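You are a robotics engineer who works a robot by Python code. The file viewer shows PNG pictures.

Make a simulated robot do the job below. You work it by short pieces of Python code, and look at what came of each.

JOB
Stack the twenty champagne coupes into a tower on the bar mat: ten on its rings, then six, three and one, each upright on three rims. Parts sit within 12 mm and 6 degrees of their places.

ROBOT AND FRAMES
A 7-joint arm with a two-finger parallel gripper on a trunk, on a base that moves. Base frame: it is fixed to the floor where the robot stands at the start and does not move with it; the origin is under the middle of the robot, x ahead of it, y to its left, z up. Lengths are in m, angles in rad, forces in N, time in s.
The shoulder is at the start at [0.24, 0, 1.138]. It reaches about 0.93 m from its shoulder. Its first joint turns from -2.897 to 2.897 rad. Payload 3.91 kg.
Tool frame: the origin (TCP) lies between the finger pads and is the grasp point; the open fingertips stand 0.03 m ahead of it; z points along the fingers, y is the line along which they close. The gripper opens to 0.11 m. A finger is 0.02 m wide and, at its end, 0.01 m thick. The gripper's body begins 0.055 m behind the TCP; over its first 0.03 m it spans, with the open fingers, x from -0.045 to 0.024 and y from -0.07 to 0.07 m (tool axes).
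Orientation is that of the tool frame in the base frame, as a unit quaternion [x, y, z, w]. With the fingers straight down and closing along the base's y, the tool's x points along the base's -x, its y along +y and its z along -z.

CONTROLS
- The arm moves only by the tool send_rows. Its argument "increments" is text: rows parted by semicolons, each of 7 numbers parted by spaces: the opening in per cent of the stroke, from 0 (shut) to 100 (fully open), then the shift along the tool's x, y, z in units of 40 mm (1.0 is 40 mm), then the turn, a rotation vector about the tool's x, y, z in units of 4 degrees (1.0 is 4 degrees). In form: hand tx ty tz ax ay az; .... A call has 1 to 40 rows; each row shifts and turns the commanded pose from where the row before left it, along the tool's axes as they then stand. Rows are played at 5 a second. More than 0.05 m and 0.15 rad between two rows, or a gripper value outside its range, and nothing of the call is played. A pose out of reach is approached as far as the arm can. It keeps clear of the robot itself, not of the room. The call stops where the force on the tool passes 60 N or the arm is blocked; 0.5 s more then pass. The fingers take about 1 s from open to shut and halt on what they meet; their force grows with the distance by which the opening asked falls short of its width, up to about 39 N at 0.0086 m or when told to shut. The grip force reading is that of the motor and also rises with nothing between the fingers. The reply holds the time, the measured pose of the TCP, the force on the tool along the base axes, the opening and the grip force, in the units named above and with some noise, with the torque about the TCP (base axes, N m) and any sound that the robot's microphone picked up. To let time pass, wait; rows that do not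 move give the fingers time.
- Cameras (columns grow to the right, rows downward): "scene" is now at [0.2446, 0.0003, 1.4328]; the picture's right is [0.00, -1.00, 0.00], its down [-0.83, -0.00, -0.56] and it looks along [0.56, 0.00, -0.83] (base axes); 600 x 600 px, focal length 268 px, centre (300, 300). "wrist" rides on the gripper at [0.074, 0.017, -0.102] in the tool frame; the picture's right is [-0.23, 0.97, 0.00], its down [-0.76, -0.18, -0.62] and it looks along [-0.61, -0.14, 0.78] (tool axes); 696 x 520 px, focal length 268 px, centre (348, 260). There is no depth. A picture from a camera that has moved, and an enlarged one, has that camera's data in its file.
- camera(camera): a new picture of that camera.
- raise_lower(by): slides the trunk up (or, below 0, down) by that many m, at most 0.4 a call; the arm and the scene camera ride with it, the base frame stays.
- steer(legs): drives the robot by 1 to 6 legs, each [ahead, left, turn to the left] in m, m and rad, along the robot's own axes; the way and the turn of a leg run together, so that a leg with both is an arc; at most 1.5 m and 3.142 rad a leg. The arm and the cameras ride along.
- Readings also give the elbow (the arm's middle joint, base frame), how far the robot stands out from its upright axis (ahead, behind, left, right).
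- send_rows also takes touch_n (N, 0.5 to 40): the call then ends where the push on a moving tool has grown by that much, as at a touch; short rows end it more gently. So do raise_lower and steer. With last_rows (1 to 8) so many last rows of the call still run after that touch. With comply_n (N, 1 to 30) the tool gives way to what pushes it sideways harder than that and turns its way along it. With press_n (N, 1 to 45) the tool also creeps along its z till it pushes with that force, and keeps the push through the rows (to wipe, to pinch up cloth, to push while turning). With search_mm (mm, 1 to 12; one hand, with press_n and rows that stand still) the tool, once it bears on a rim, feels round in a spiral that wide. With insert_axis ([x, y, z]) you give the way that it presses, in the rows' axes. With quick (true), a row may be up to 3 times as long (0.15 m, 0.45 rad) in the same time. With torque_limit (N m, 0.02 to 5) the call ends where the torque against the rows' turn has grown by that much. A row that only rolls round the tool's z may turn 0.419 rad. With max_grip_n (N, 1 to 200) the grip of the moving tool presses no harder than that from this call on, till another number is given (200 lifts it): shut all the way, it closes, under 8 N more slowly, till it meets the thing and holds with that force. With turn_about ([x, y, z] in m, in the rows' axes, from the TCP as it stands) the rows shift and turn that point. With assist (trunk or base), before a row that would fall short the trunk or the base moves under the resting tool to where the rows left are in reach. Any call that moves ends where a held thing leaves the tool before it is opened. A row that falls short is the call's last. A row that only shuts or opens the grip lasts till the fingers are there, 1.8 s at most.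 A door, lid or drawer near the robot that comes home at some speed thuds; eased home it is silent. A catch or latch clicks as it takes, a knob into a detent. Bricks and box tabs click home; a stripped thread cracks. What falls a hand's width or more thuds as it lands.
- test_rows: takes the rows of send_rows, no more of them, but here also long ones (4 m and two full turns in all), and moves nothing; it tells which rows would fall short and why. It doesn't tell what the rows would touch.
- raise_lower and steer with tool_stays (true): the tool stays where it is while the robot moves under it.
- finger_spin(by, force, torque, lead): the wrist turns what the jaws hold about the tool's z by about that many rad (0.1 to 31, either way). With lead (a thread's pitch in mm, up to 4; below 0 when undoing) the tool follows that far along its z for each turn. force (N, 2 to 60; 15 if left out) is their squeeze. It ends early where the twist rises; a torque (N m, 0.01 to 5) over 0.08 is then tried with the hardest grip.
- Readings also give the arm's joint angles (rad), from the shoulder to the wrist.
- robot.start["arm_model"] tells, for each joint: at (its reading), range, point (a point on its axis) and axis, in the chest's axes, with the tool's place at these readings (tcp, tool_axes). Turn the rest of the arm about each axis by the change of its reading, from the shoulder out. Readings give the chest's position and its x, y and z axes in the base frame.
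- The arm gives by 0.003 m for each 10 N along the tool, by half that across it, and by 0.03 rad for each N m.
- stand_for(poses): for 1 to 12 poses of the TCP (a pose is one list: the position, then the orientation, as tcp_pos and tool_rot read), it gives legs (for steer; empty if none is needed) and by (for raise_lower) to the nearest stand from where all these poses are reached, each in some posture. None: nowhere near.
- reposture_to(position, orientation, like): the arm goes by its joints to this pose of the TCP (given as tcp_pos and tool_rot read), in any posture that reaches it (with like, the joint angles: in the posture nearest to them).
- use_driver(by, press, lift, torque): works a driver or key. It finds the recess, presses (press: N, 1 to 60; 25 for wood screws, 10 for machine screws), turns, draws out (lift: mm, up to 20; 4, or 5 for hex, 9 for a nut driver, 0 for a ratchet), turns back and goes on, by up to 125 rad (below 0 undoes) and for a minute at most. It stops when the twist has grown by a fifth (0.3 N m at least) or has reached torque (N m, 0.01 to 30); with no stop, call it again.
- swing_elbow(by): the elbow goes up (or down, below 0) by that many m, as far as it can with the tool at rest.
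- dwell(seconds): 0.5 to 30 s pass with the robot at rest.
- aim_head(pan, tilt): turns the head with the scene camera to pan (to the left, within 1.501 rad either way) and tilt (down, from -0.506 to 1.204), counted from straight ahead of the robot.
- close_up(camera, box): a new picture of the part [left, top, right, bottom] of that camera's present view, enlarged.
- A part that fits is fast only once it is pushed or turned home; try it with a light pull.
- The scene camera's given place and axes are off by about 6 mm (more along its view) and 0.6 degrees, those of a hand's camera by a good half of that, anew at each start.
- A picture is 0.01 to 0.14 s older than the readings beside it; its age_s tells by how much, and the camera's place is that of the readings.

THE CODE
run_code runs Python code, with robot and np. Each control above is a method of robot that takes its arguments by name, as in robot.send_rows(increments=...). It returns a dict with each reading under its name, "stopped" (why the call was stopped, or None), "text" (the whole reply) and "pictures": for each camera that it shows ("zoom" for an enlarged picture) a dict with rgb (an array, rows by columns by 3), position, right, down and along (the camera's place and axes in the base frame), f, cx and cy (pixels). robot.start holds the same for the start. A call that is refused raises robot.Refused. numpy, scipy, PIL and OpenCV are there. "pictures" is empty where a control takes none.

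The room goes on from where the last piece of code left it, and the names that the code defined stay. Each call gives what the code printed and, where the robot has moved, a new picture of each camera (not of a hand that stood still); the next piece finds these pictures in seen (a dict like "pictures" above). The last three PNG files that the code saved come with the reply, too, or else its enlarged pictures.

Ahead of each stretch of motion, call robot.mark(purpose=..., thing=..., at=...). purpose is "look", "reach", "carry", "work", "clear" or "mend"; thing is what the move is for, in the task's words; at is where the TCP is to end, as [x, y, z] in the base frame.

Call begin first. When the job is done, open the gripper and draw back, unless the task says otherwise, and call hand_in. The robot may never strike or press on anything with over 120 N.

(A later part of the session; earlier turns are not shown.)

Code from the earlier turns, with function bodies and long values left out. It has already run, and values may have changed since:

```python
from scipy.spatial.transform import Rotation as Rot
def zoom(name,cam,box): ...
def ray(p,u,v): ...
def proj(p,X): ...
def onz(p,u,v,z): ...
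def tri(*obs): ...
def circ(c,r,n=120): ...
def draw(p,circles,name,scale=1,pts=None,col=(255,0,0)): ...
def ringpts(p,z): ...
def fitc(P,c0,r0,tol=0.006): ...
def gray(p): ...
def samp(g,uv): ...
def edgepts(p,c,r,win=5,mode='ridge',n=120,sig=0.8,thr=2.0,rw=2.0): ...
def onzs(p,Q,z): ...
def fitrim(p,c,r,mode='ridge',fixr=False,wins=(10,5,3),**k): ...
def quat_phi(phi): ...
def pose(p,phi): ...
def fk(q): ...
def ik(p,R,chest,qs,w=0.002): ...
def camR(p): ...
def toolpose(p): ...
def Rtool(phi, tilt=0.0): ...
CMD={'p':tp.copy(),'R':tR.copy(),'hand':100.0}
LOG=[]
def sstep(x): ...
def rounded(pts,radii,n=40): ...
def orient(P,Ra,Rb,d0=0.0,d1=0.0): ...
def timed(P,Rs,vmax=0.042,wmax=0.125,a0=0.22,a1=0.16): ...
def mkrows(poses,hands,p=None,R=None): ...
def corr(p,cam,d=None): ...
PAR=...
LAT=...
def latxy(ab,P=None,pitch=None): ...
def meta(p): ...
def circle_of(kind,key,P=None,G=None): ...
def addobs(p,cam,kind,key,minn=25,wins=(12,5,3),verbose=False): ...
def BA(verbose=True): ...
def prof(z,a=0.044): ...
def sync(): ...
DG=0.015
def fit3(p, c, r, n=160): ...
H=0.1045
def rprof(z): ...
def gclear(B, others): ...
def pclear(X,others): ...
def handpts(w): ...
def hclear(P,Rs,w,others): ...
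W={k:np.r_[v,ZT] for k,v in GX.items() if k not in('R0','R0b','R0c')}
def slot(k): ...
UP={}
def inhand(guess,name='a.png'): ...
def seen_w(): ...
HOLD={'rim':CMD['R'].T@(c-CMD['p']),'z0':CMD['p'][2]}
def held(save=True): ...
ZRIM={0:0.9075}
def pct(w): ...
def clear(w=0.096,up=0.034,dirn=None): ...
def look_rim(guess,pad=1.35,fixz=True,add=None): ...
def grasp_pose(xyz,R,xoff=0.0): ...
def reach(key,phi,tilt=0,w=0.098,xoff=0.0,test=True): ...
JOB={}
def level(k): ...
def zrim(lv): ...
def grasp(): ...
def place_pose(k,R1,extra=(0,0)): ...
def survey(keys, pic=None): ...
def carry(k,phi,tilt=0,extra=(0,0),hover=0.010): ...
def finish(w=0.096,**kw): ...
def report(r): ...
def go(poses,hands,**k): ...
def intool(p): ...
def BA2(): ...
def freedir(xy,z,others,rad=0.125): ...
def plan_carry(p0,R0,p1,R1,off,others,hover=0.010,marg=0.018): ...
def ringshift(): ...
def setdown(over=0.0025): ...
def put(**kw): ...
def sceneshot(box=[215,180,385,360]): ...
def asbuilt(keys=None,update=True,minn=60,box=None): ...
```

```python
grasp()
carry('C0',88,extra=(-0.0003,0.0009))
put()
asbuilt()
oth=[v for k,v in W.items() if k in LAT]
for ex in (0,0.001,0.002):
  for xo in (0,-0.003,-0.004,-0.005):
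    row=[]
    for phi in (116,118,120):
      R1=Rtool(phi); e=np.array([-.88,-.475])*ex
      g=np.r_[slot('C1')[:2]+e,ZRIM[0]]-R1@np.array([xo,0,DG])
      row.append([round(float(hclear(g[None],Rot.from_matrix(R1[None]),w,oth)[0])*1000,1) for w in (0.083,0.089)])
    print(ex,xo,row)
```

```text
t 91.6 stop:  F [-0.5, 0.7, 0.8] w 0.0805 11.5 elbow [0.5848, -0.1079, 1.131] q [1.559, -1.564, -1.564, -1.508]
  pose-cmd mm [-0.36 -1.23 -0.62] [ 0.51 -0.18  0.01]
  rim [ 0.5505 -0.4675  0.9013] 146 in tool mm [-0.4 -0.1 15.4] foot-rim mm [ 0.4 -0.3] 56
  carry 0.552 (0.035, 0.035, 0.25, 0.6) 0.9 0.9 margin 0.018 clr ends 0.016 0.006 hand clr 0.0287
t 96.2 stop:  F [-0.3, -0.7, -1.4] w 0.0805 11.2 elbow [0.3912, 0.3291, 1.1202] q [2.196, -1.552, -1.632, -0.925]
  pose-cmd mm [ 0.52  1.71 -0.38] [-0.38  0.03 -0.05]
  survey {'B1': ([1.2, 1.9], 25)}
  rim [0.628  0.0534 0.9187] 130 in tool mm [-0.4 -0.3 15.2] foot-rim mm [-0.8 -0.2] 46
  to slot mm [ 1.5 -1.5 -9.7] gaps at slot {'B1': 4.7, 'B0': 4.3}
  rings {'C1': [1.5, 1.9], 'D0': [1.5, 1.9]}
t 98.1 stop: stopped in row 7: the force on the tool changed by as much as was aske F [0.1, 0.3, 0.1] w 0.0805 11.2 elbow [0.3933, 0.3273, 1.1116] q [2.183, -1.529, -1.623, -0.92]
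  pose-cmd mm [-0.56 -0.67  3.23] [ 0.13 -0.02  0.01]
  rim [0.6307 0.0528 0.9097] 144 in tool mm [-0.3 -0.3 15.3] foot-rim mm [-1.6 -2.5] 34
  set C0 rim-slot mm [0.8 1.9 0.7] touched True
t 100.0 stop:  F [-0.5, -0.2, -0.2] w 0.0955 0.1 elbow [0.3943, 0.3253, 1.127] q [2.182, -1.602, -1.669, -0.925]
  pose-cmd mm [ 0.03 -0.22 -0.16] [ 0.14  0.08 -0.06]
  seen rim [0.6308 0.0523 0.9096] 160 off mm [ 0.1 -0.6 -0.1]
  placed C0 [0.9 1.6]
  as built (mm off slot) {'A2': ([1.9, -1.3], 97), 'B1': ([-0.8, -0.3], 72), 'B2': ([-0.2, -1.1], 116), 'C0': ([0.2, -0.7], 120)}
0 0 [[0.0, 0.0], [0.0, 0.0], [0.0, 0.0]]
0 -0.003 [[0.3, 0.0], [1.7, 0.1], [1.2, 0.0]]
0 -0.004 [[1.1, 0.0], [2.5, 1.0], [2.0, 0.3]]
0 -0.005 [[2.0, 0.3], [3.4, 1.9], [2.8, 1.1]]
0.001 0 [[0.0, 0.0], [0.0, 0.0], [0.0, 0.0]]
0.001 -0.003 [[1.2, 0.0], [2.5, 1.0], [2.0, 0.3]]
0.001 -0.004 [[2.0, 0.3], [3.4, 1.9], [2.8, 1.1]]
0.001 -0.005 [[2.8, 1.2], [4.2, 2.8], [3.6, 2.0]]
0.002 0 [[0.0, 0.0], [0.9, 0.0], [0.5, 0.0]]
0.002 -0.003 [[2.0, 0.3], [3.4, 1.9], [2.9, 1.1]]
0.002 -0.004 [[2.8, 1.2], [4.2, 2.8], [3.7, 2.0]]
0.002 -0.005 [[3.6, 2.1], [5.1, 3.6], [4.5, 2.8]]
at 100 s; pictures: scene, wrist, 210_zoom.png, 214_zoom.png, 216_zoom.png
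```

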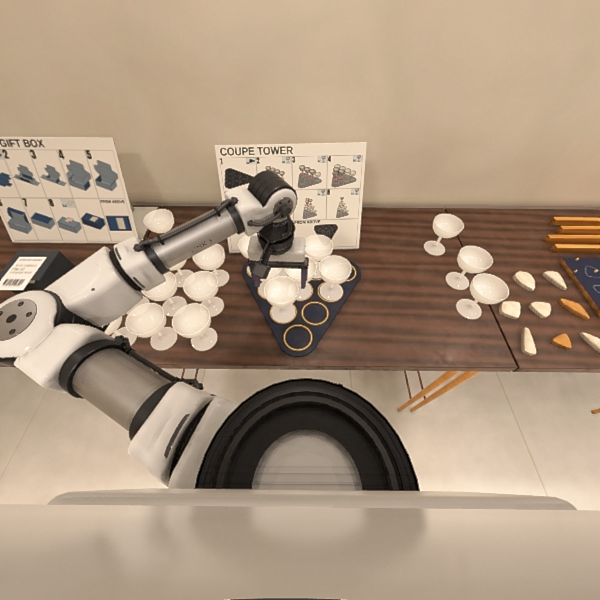

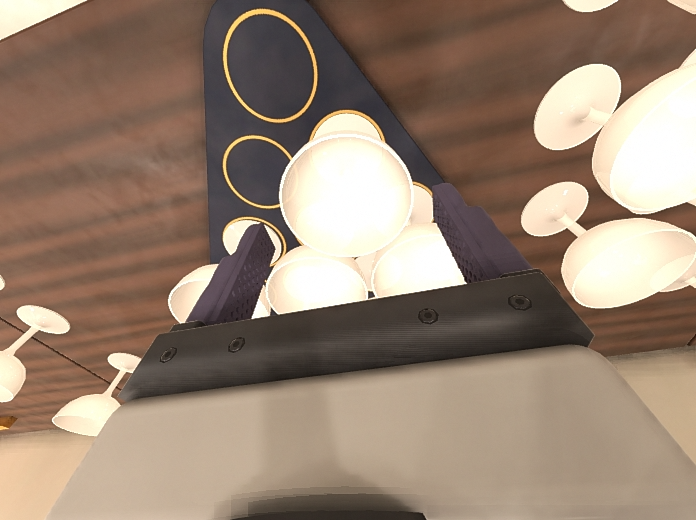

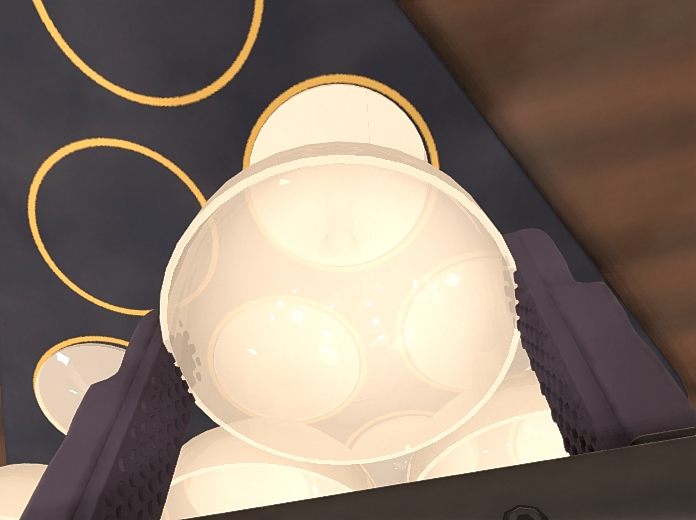

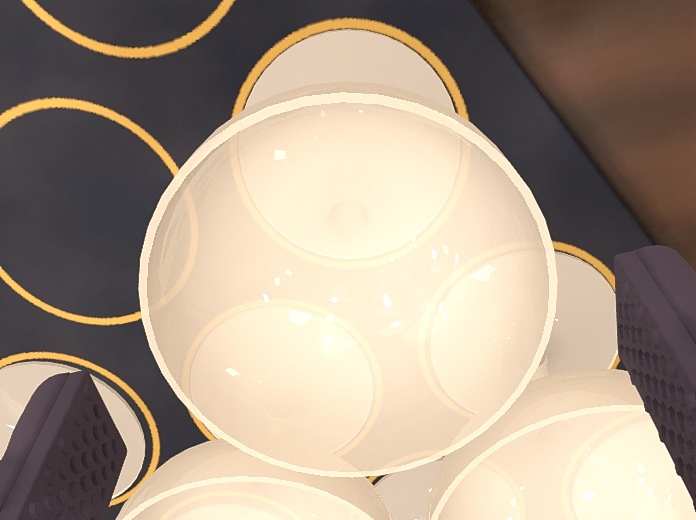

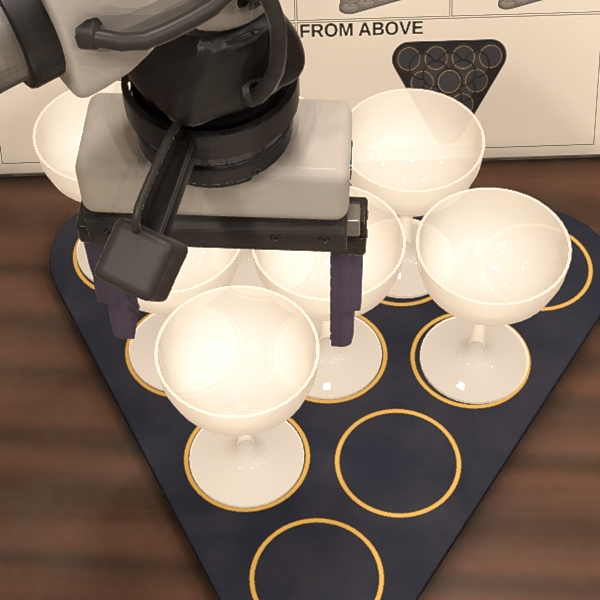

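```python
c,n,p=reach('R5',112,xoff=-0.0045)
grasp()
carry('C1',118.3,extra=(-0.0014,-0.0012),hover=0.020)
pa=zoom('sp','wrist',[170,90,540,340]); sceneshot([250,230,370,350])
```

```text
reach 0.529 (0.012, 0.02, 0.15) min clr 0.0149 clr at grasp [0.0466]
t 104.0 stop:  F [-0.6, -0.4, -0.4] w 0.0955 0.1 elbow [0.585, -0.1117, 1.1428] q [1.278, -1.585, -1.592, -1.878]
  pose-cmd mm [1.17 0.7  0.04] [ 0.05 -0.18  0.01]
  seen rim [ 0.6508 -0.4657  0.9023] 160 off mm [0.5 0.5 0.2]
t 106.5 stop:  F [1.1, 0.0, -0.1] w 0.0826 11.4 elbow [0.5832, -0.1134, 1.1268] q [1.271, -1.553, -1.564, -1.874]
  pose-cmd mm [-0.43 -0.87 -0.75] [0.07 0.41 0.02]
  rim [ 0.6506 -0.4664  0.9016] 160 in tool mm [-4.9 -0.1 14.9] foot-rim mm [0.4 0.1] 56
  carry 0.462 (0.035, 0.06, 0.25, 0.6) 0.9 0.9 margin 0.018 clr ends 0.016 0.009000000000000001 hand clr 0.0122
t 110.6 stop:  F [0.2, 0.0, -1.4] w 0.0826 11.0 elbow [0.4613, 0.2859, 1.1287] q [2.227, -1.59, -1.618, -1.717]
  pose-cmd mm [-0.14  0.29 -0.34] [-0.32 -0.15 -0.  ]
  survey {'B2': ([0.2, 2.5], 36), 'C0': ([0.5, 2.0], 65)}
  rim [ 0.6237 -0.0391  0.9292] 126 in tool mm [-4.6 -0.2 14.4] foot-rim mm [ 1.4 -0.3] 52
  to slot mm [  2.1   0.9 -20.2] gaps at slot {'B1': 5.6, 'B2': 5.6, 'C0': 5.1}
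at 111 s; pictures: scene, wrist, 233_zoom.png, 234_zoom.png, 235_zoom.png
```

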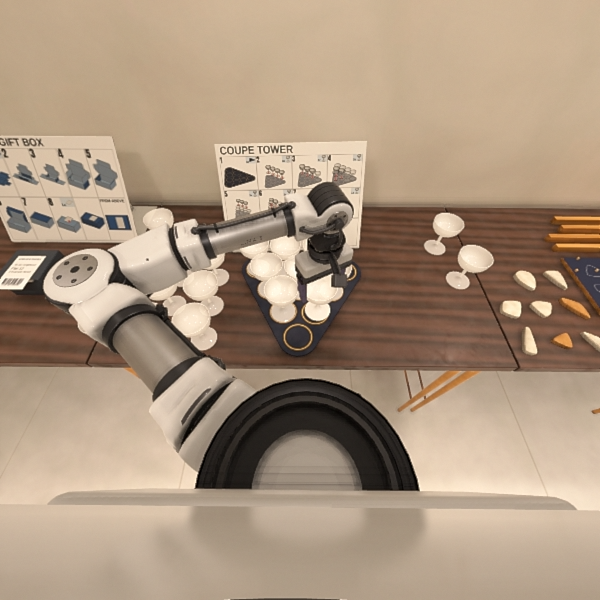

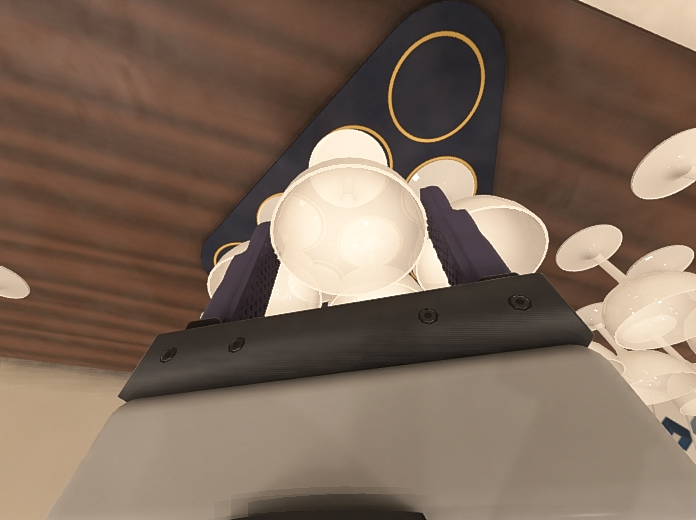

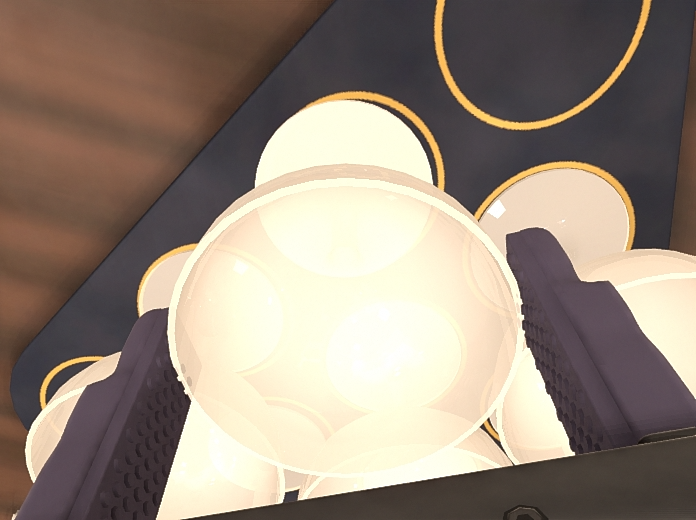

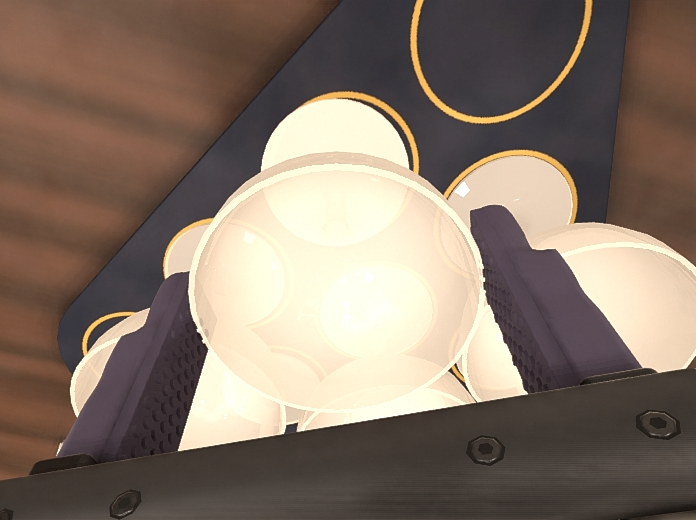

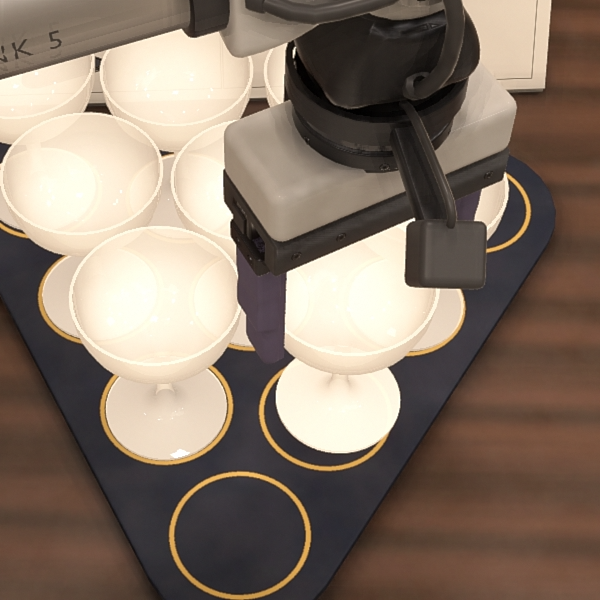

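```python
def setdown(over=0.0025,usefoot=True):
    k=JOB['slot']; c=JOB['c']; f=JOB['f']; sv=JOB['sv']; lv=level(k)
    sh=[v[0][:2]-W[j][:2] for j,v in sv.items() if v[1]>=35]+(ringshift() if lv==0 else [])
    sh=np.sum(sh,0)/(len(sh)+0.5) if sh else np.zeros(2); assert np.linalg.norm(sh)<0.0035,sh
    cc=c[:2] if not usefoot or f is None or np.linalg.norm(f[:2]-c[:2])>0.004 else 0.5*c[:2]+0.5*f[:2]
    d=np.r_[slot(k)[:2]+JOB['extra']+sh-cc,0]; g=c[2]-zrim(lv); assert np.linalg.norm(d)<0.007 and 0.002<g<0.024,(d,g)
    z1=max(g-0.0025,0.001); fr=np.array([.3,.7,1.0]) if g<0.014 else np.array([.13,.36,.62,.85,1.0])
    zs=list(z1*fr)+list(np.arange(z1+0.001,g+over+1e-4,0.001))
    ps=[(CMD['p']+d*min(1,(i+1)/3)-[0,0,z],CMD['R']) for i,z in enumerate(zs)]
    r=go(ps,0,touch_n=2.0); sync(); c,t,f,p=held()
    print('  set',k,'rim-slot mm',((c-np.r_[slot(k)[:2],zrim(lv)])*1000).round(1),'touched',r['stopped'] is not None)
    JOB.update(c=c,f=f,touched=r['stopped'] is not None)
    return r['stopped'] is not None,c[2]-zrim(lv)
ok,dz=setdown(usefoot=False)
assert abs(dz)<0.0022 and (ok or dz<0.0008)
finish(w=0.0882,dirn=np.array([-.88*.15,-.475*.15,1.0]))
asbuilt()
```

```text
rings {'D0': [0.6, 2.2]}
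t 112.8 stop: stopped in row 9: the force on the tool changed by as much as was aske F [0.0, -0.5, 0.6] w 0.0826 11.5 elbow [0.4592, 0.2843, 1.1175] q [2.222, -1.541, -1.599, -1.702]
  pose-cmd mm [-0.17  1.3   3.7 ] [ 0.05 -0.06  0.05]
  rim [ 0.6261 -0.035   0.9101] 159 in tool mm [-4.6 -0.2 14.5] foot-rim mm [ 1.  -1.2] 52
  set C1 rim-slot mm [-1.1  2.   1.1] touched True
t 114.6 stop:  F [0.1, 0.3, -0.1] w 0.0886 0.2 elbow [0.4629, 0.2825, 1.1334] q [2.231, -1.618, -1.644, -1.721]
  pose-cmd mm [ 0.32 -2.03 -1.13] [-0.01 -0.06 -0.1 ]
  seen rim [ 0.6272 -0.0365  0.9089] 160 off mm [ 1.1 -1.5 -1.2]
  placed C1 [-0.6  1.3]
  as built (mm off slot) {'A1': ([-0.4, 0.2], 110), 'B0': ([0.1, -0.3], 116), 'A0': ([1.0, -0.8], 70), 'C0': ([0.2, -0.5], 107), 'C1': ([-0.5, -1.6], 76)}
at 115 s; pictures: scene, wrist, 240_zoom.png, 244_zoom.png, 246_zoom.png
```

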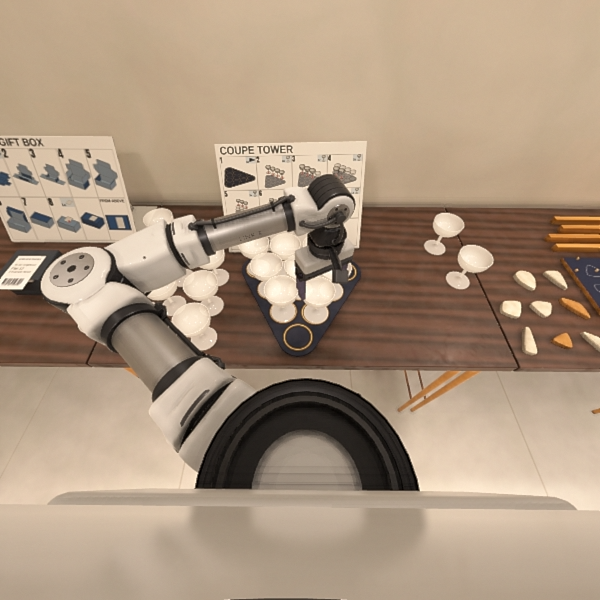

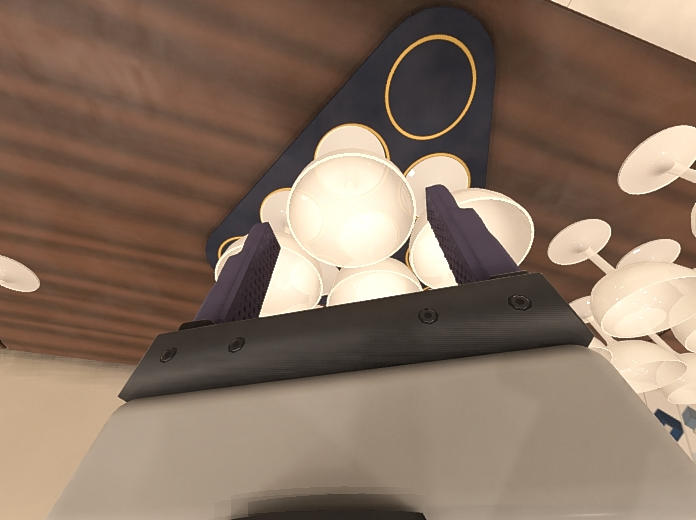

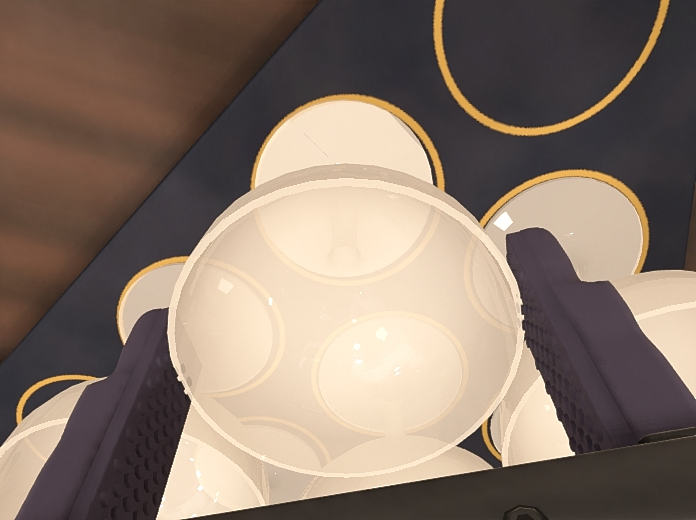

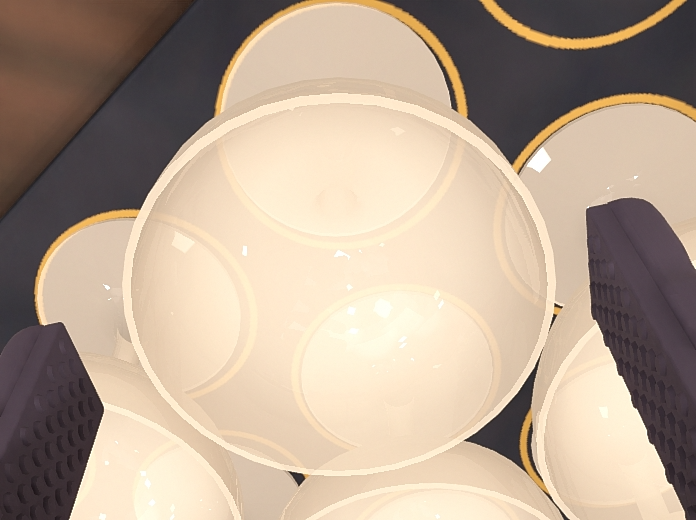

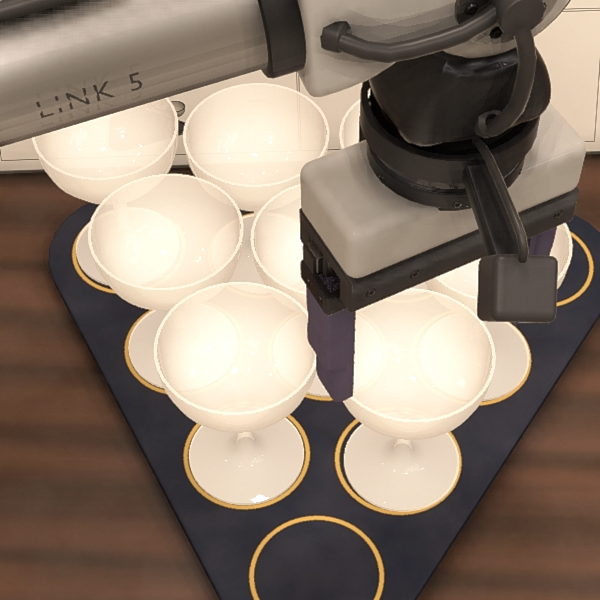

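```python
c,n,p=reach('R8',92)
grasp()
carry('D0',88,extra=(-0.0003,-0.0006))
put()
asbuilt()
```

```text
reach 0.453 (0.012, 0.02, 0.15) min clr 0.0148 clr at grasp [1.]
t 118.3 stop:  F [-0.8, -0.3, 0.1] w 0.0974 0.0 elbow [0.5655, -0.1532, 1.139] q [0.798, -1.531, -1.609, -1.18]
  pose-cmd mm [ 0.16  2.65 -0.58] [0.07 0.12 0.29]
  seen rim [ 0.7502 -0.4645  0.9021] 160 off mm [ 0.5  1.5 -0. ]
t 120.8 stop:  F [0.0, -0.2, 0.2] w 0.0832 11.4 elbow [0.5646, -0.1543, 1.1209] q [0.785, -1.504, -1.576, -1.164]
  pose-cmd mm [ 0.29 -1.59 -1.14] [ 0.09  0.12 -0.2 ]
  rim [ 0.7504 -0.466   0.9012] 160 in tool mm [ 0.  -0.1 14.7] foot-rim mm [ 0.4 -0. ] 55
  carry 0.586 (0.035, 0.06, 0, 1.2) 0.9 0.9 margin 0.018 clr ends 0.035 0.007 hand clr 0.0281
t 125.4 stop:  F [0.0, -0.6, -1.6] w 0.0832 10.7 elbow [0.3876, 0.3268, 1.1106] q [2.45, -1.534, -1.651, -1.166]
  pose-cmd mm [ 0.1  -1.49  0.18] [-0.12  0.02  0.2 ]
  survey {}
  rim [0.5501 0.0072 0.9194] 142 in tool mm [ 0.1 -0.2 14.6] foot-rim mm [ 0.6 -0.3] 51
  to slot mm [  1.9   1.5 -10.4] gaps at slot {'C0': 5.1, 'C1': 4.9}
  rings {}
t 127.3 stop: stopped in row 7: the force on the tool changed by as much as was aske F [-0.1, -0.4, 0.5] w 0.0832 11.2 elbow [0.3824, 0.3287, 1.1046] q [2.447, -1.504, -1.642, -1.155]
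  pose-cmd mm [-1.11  2.46  2.96] [ 0.09 -0.18  0.02]
  rim [0.5507 0.0113 0.9095] 159 in tool mm [ 0.  -0.2 14.5] foot-rim mm [0.5 0.2] 31
  set D0 rim-slot mm [-1.6  2.1  0.5] touched True
t 128.9 stop:  F [0.5, -0.7, 0.3] w 0.0964 0.1 elbow [0.3875, 0.3311, 1.1205] q [2.445, -1.604, -1.684, -1.164]
  pose-cmd mm [ 0.17 -0.26 -0.14] [-0.01  0.19  0.04]
  seen rim [0.5508 0.0111 0.9097] 159 off mm [ 0.1 -0.2  0.2]
  placed D0 [-1.6  2. ]
  as built (mm off slot) {'B2': ([-0.3, -1.2], 97), 'D0': ([-1.7, -1.0], 96)}
at 129 s; pictures: scene, wrist, 266_zoom.png, 270_zoom.png, 272_zoom.png
```

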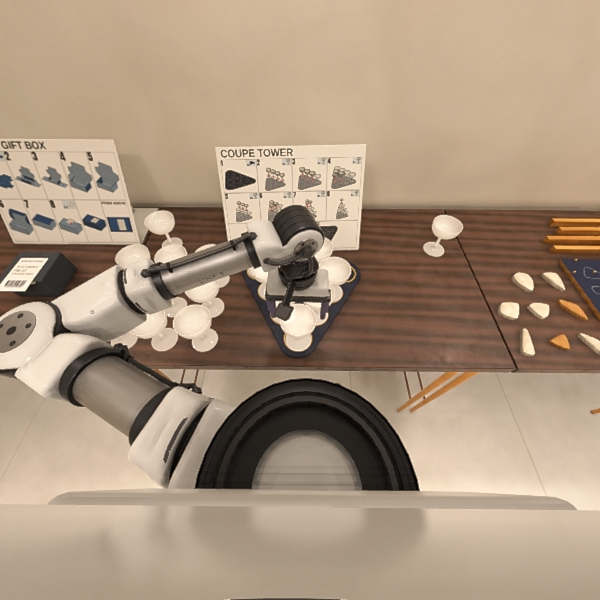

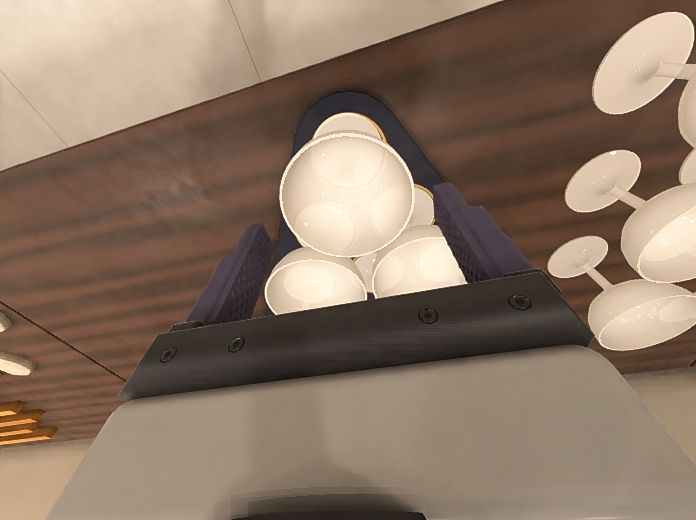

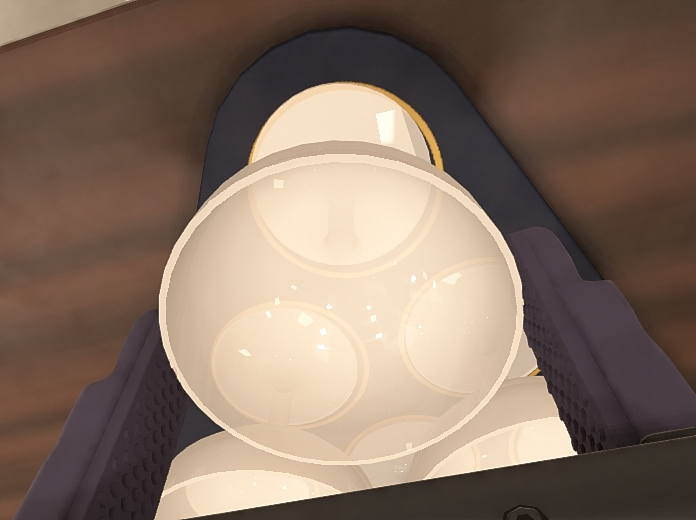

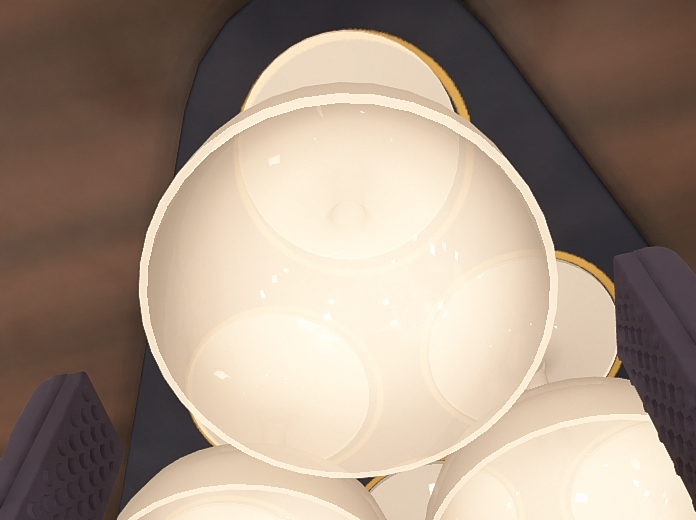

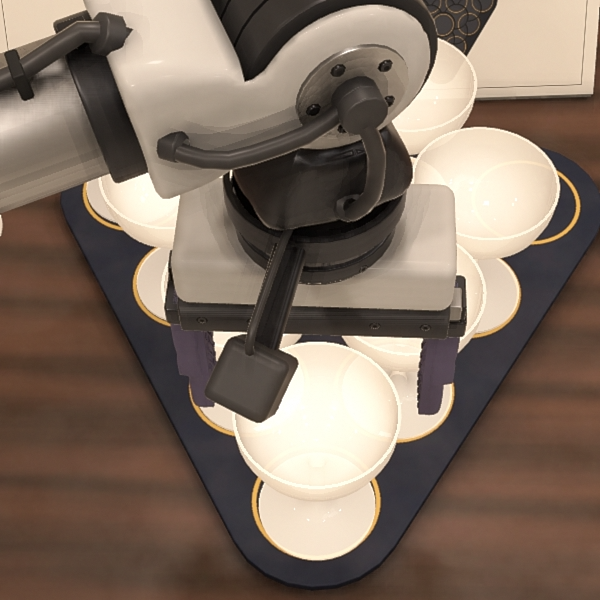

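```python
def held(save=True):
    w=robot.camera(camera='wrist')['pictures']['wrist']; a,B=toolpose(w); g=a+B@HOLD['rim']
    uv=proj(corr(w,'wrist'),np.r_[circ(g,0.052,24),circ(g-[0,0,0.103],0.046,24)]); lo=np.maximum(uv.min(0),0); hi=np.minimum(uv.max(0),[696,520])
    p=robot.close_up(camera='wrist',box=[int(lo[0]),int(lo[1]),int(hi[0]),int(hi[1])])['pictures']['zoom'];pc=corr(p,'wrist')
    c,n=fit3(pc,g,PAR['rr'])
    o=fitrim(pc,c-[0,0,PAR['zr']-PAR['zf']],PAR['rf'],mode='out',fixr=True,wins=(12,6,3),thr=12)
    t=B.T@(c-a); lean=None if o is None else ((o[0]-c)[:2]*1000).round(1)
    print('  rim',c.round(4),n,'in tool mm',(t*1000).round(1),'foot-rim mm',lean,None if o is None else o[2])
    return c,t,(None if o is None or o[2]<35 else o[0]),p
c,n,p=reach('R9',56,tilt=25)
print(LOG[-1]['r']['joint angles'],LOG[-1]['r']['chest position'])
draw(corr(p,'wrist'),[(c,PAR['rr'])],'a.png',1.0)
```

```text
reach 0.56 (0.012, 0.02, 0.15) min clr 0.0167 clr at grasp [1.]
t 133.0 stop:  F [-0.6, 0.8, -0.6] w 0.0964 0.1 elbow [0.5884, -0.0958, 1.1298] q [0.845, -1.278, -1.21, -0.45]
  pose-cmd mm [-2.27 -2.1   1.32] [-0.05 -0.23 -0.07]
  seen rim [ 0.8875 -0.4366  0.9028] 158 off mm [ 1.1 -1.7  0.7]
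[0.176, 1.515, 1.473, 0.845, -1.278, -1.21, -0.45] [0.1403, 0.0002, 1.1416]
at 133 s; pictures: scene, wrist, a.png
```

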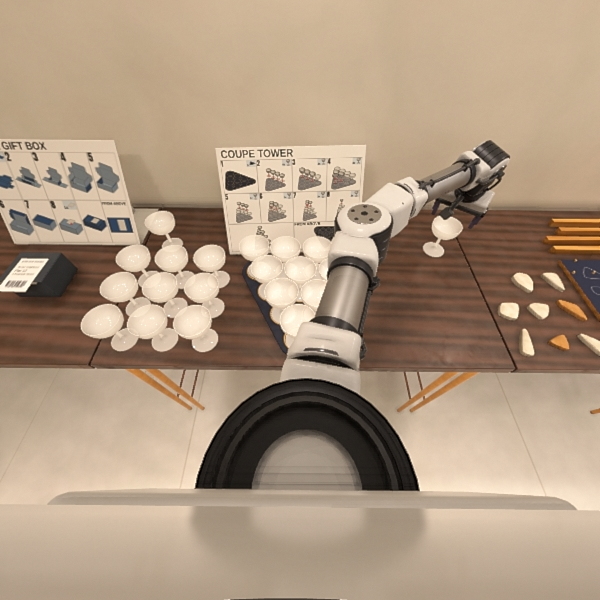

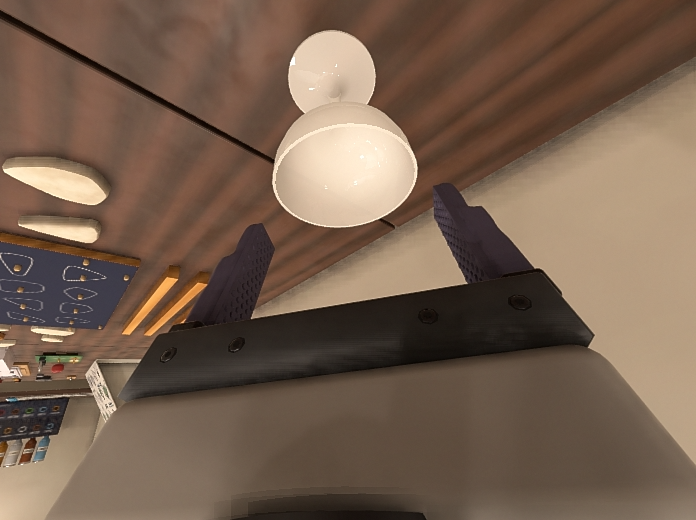

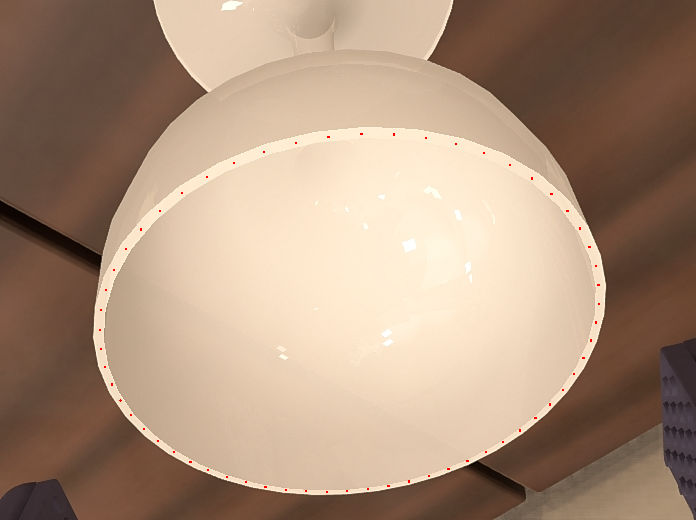

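```python
grasp()
carry('A3',30,tilt=25,extra=(0.0003,-0.0012))
sceneshot([250,200,390,340])
```

```text
t 135.7 stop:  F [0.7, -0.1, -0.6] w 0.0824 10.9 elbow [0.5832, -0.102, 1.1085] q [0.812, -1.248, -1.166, -0.436]
  pose-cmd mm [-0.36 -0.65  0.98] [-0.05 -0.18 -0.11]
  rim [ 0.8873 -0.4373  0.9036] 144 in tool mm [-0.1 -0.2 15.2] foot-rim mm [0.2 0.4] 107
  carry 0.345 (0.035, 0.035, 0, 1.2) 0.9 0.9 margin 0.018 clr ends 0.035 0.005 hand clr 0.0253
t 139.2 stop:  F [0.0, 0.0, -0.7] w 0.0823 10.3 elbow [0.5119, 0.2335, 1.0846] q [1.824, -1.449, -1.25, 0.042]
  pose-cmd mm [1.47 0.77 0.71] [ 0.08  0.14 -0.01]
  survey {'A2': ([2.6, -1.3], 47), 'B2': ([0.8, -2.1], 49)}
  rim [ 0.7797 -0.1319  0.9195] 138 in tool mm [-0.2 -0.3 15.5] foot-rim mm [-0.3  0.8] 60
  to slot mm [ -2.4   1.2 -10.5] gaps at slot {'A2': 4.5, 'B2': 5.1}
at 139 s; pictures: scene, wrist, 289_zoom.png, 291_zoom.png, 292_zoom.png
```

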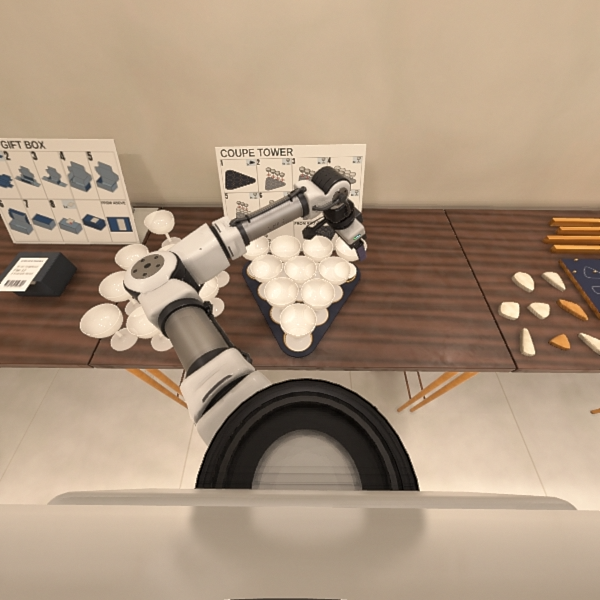

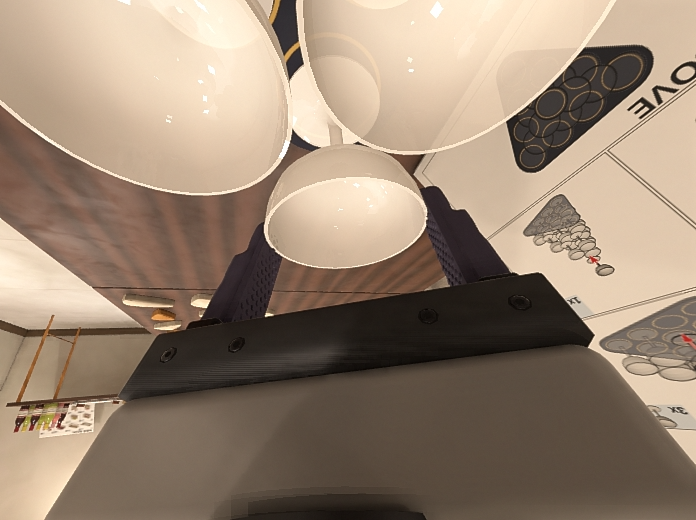

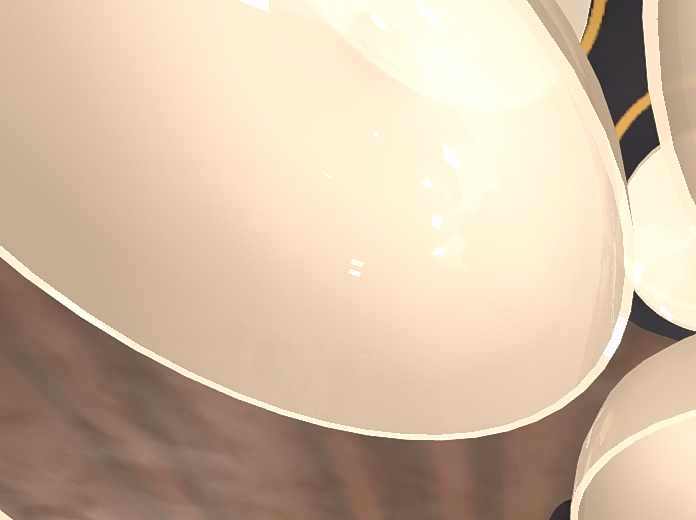

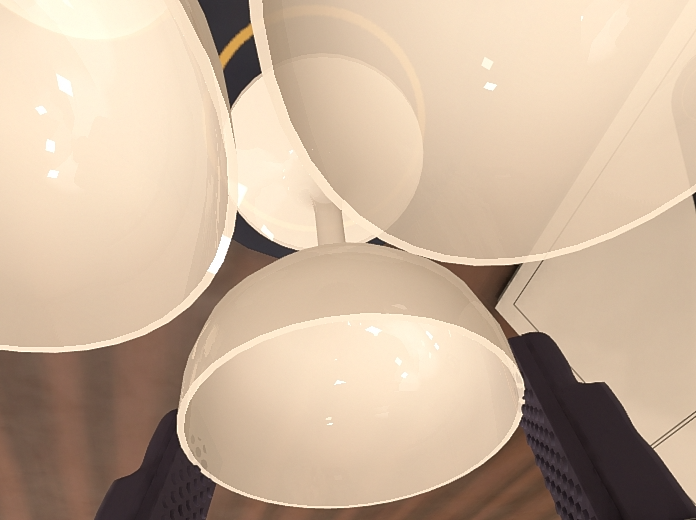

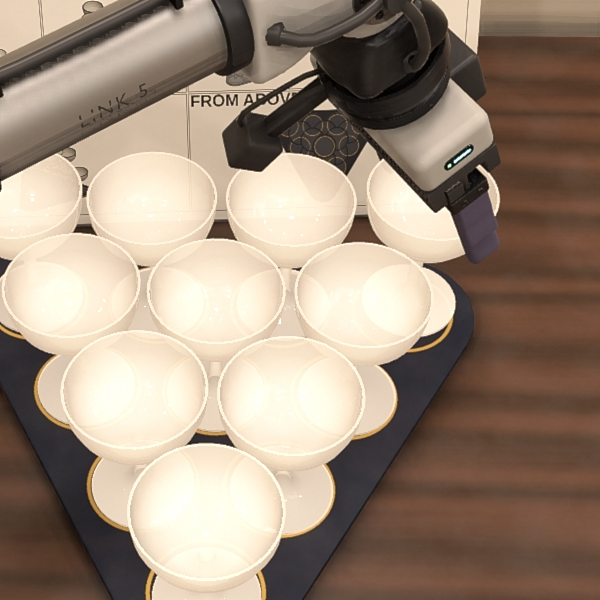

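```python
put()
c,n,p=reach('L8',48)
asbuilt()
```

```text
rings {}
t 141.1 stop: stopped in row 7: the force on the tool changed by as much as was aske F [0.0, 0.0, -0.8] w 0.0823 10.9 elbow [0.5111, 0.2329, 1.0795] q [1.824, -1.433, -1.241, 0.044]
  pose-cmd mm [-0.39  0.41  3.29] [-0.03  0.13  0.09]
  rim [ 0.7783 -0.132   0.9099] 141 in tool mm [-0.1 -0.3 15.4] foot-rim mm [-0.4  0.4] 49
  set A3 rim-slot mm [ 1.4 -2.5  0.9] touched True
t 142.8 stop:  F [-0.2, -0.5, -0.6] w 0.0963 0.0 elbow [0.5141, 0.2336, 1.0964] q [1.827, -1.478, -1.292, 0.033]
  pose-cmd mm [ 0.03 -1.19 -0.97] [ 0.12 -0.08 -0.03]
  seen rim [ 0.7783 -0.1321  0.909 ] 145 off mm [ 0.  -0.2 -0.8]
  placed A3 [ 1.4 -2.6]
  reach 0.397 (0.012, 0.035, 0.15) min clr 0.0148 clr at grasp [0.0211]
t 146.0 stop:  F [-0.2, -0.2, -0.7] w 0.0963 0.0 elbow [0.3966, 0.3266, 1.1372] q [1.517, -1.553, -1.606, 0.442]
  pose-cmd mm [ 1.58  1.74 -0.7 ] [-0.26 -0.04 -0.38]
  seen rim [0.7532 0.2546 0.9017] 160 off mm [ 2.   1.9 -0.4]
  as built (mm off slot) {'A1': ([-0.5, 0.1], 112), 'A2': ([1.8, -1.2], 115), 'B1': ([-0.8, -0.1], 111), 'B0': ([-0.1, -0.4], 116), 'A0': ([1.0, -0.8], 107), 'B2': ([-0.3, -1.1], 112), 'C0': ([0.1, -0.7], 120), 'C1': ([-0.6, -1.4], 120), 'D0': ([-1.7, -0.8], 116), 'A3': ([0.8, -1.5], 106)}
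at 146 s; pictures: scene, wrist, 302_zoom.png, 307_zoom.png, 309_zoom.png
```

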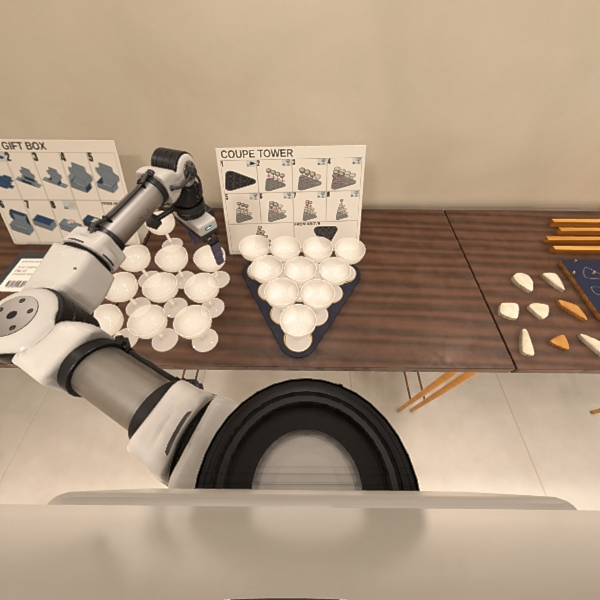

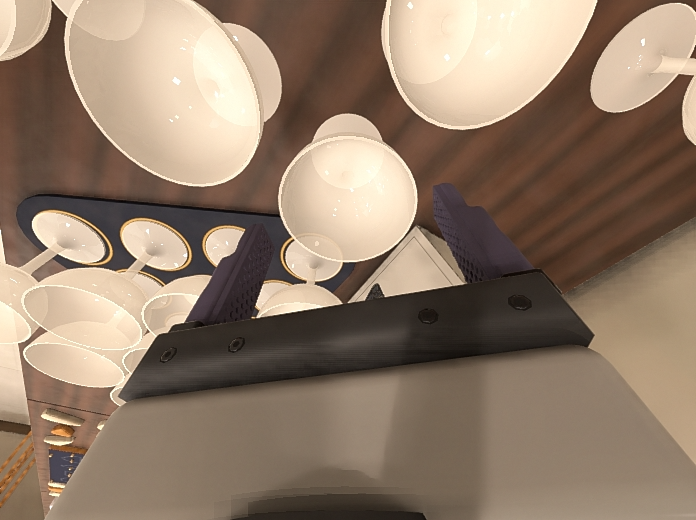

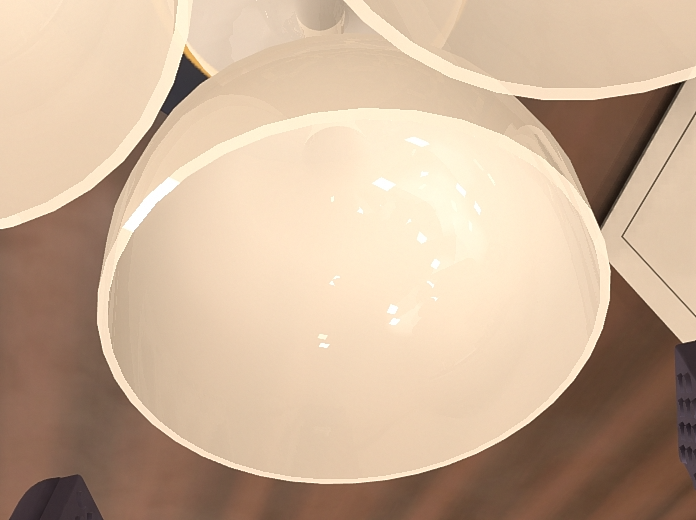

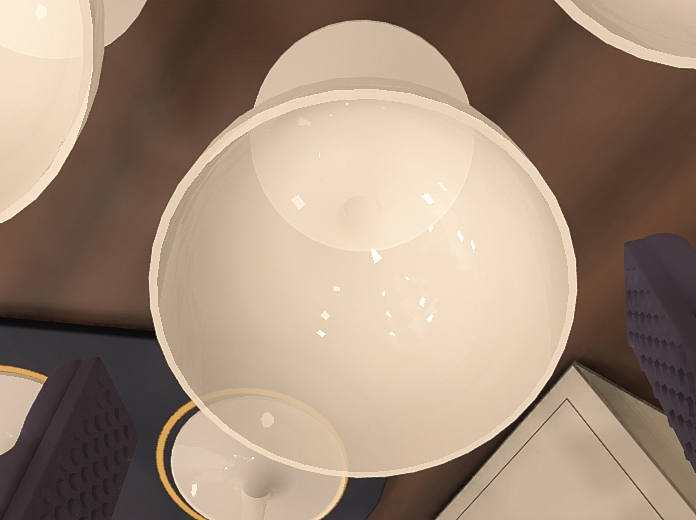

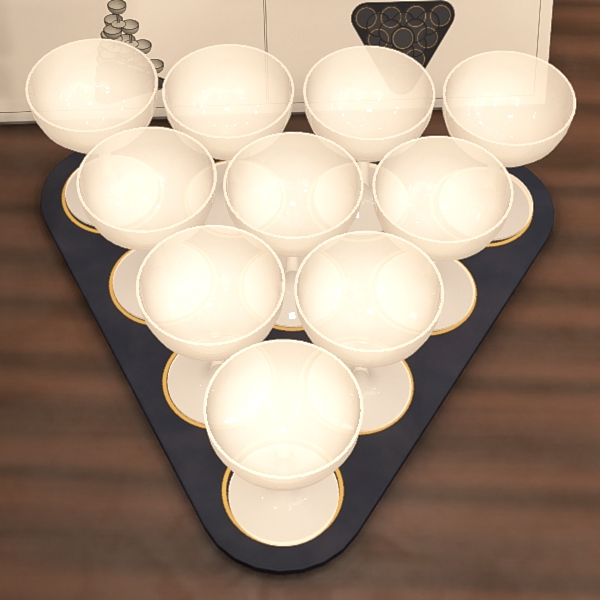

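```python
grasp()
carry('E2',45,extra=(0.0005,-0.001),hover=0.011)
sceneshot([250,170,390,310])
```

```text
t 148.5 stop:  F [0.3, -0.3, -0.4] w 0.0826 11.3 elbow [0.3966, 0.3223, 1.1229] q [1.52, -1.506, -1.578, 0.426]
  pose-cmd mm [-1.71 -1.41  1.2 ] [ 0.37 -0.15  0.38]
  rim [0.7515 0.2534 0.9023] 155 in tool mm [ 0.2 -0.1 15.6] foot-rim mm [0.6 0.1] 59
  carry 0.461 (0.145, 0.035, 0, 0) 0.9 0.55 margin 0.018 clr ends 0.018000000000000002 0.012 hand clr 0.0228
t 152.5 stop:  F [-0.1, 0.2, -0.8] w 0.0826 11.1 elbow [0.5331, 0.1988, 1.2039] q [1.681, -1.752, -1.676, -0.222]
  pose-cmd mm [1.34 2.28 0.7 ] [-0.02  0.32 -0.05]
  survey {'A2': ([0.7, 1.0], 99), 'B2': ([0.8, 1.0], 90), 'A3': ([0.8, 0.7], 42)}
  rim [ 0.7545 -0.0836  1.0252] 160 in tool mm [ 0.2 -0.2 15.6] foot-rim mm [ 0.1 -1. ] 47
  to slot mm [ -1.1  -2.2 -11.7] gaps at slot {}
at 153 s; pictures: scene, wrist, 321_zoom.png, 323_zoom.png, 324_zoom.png
```

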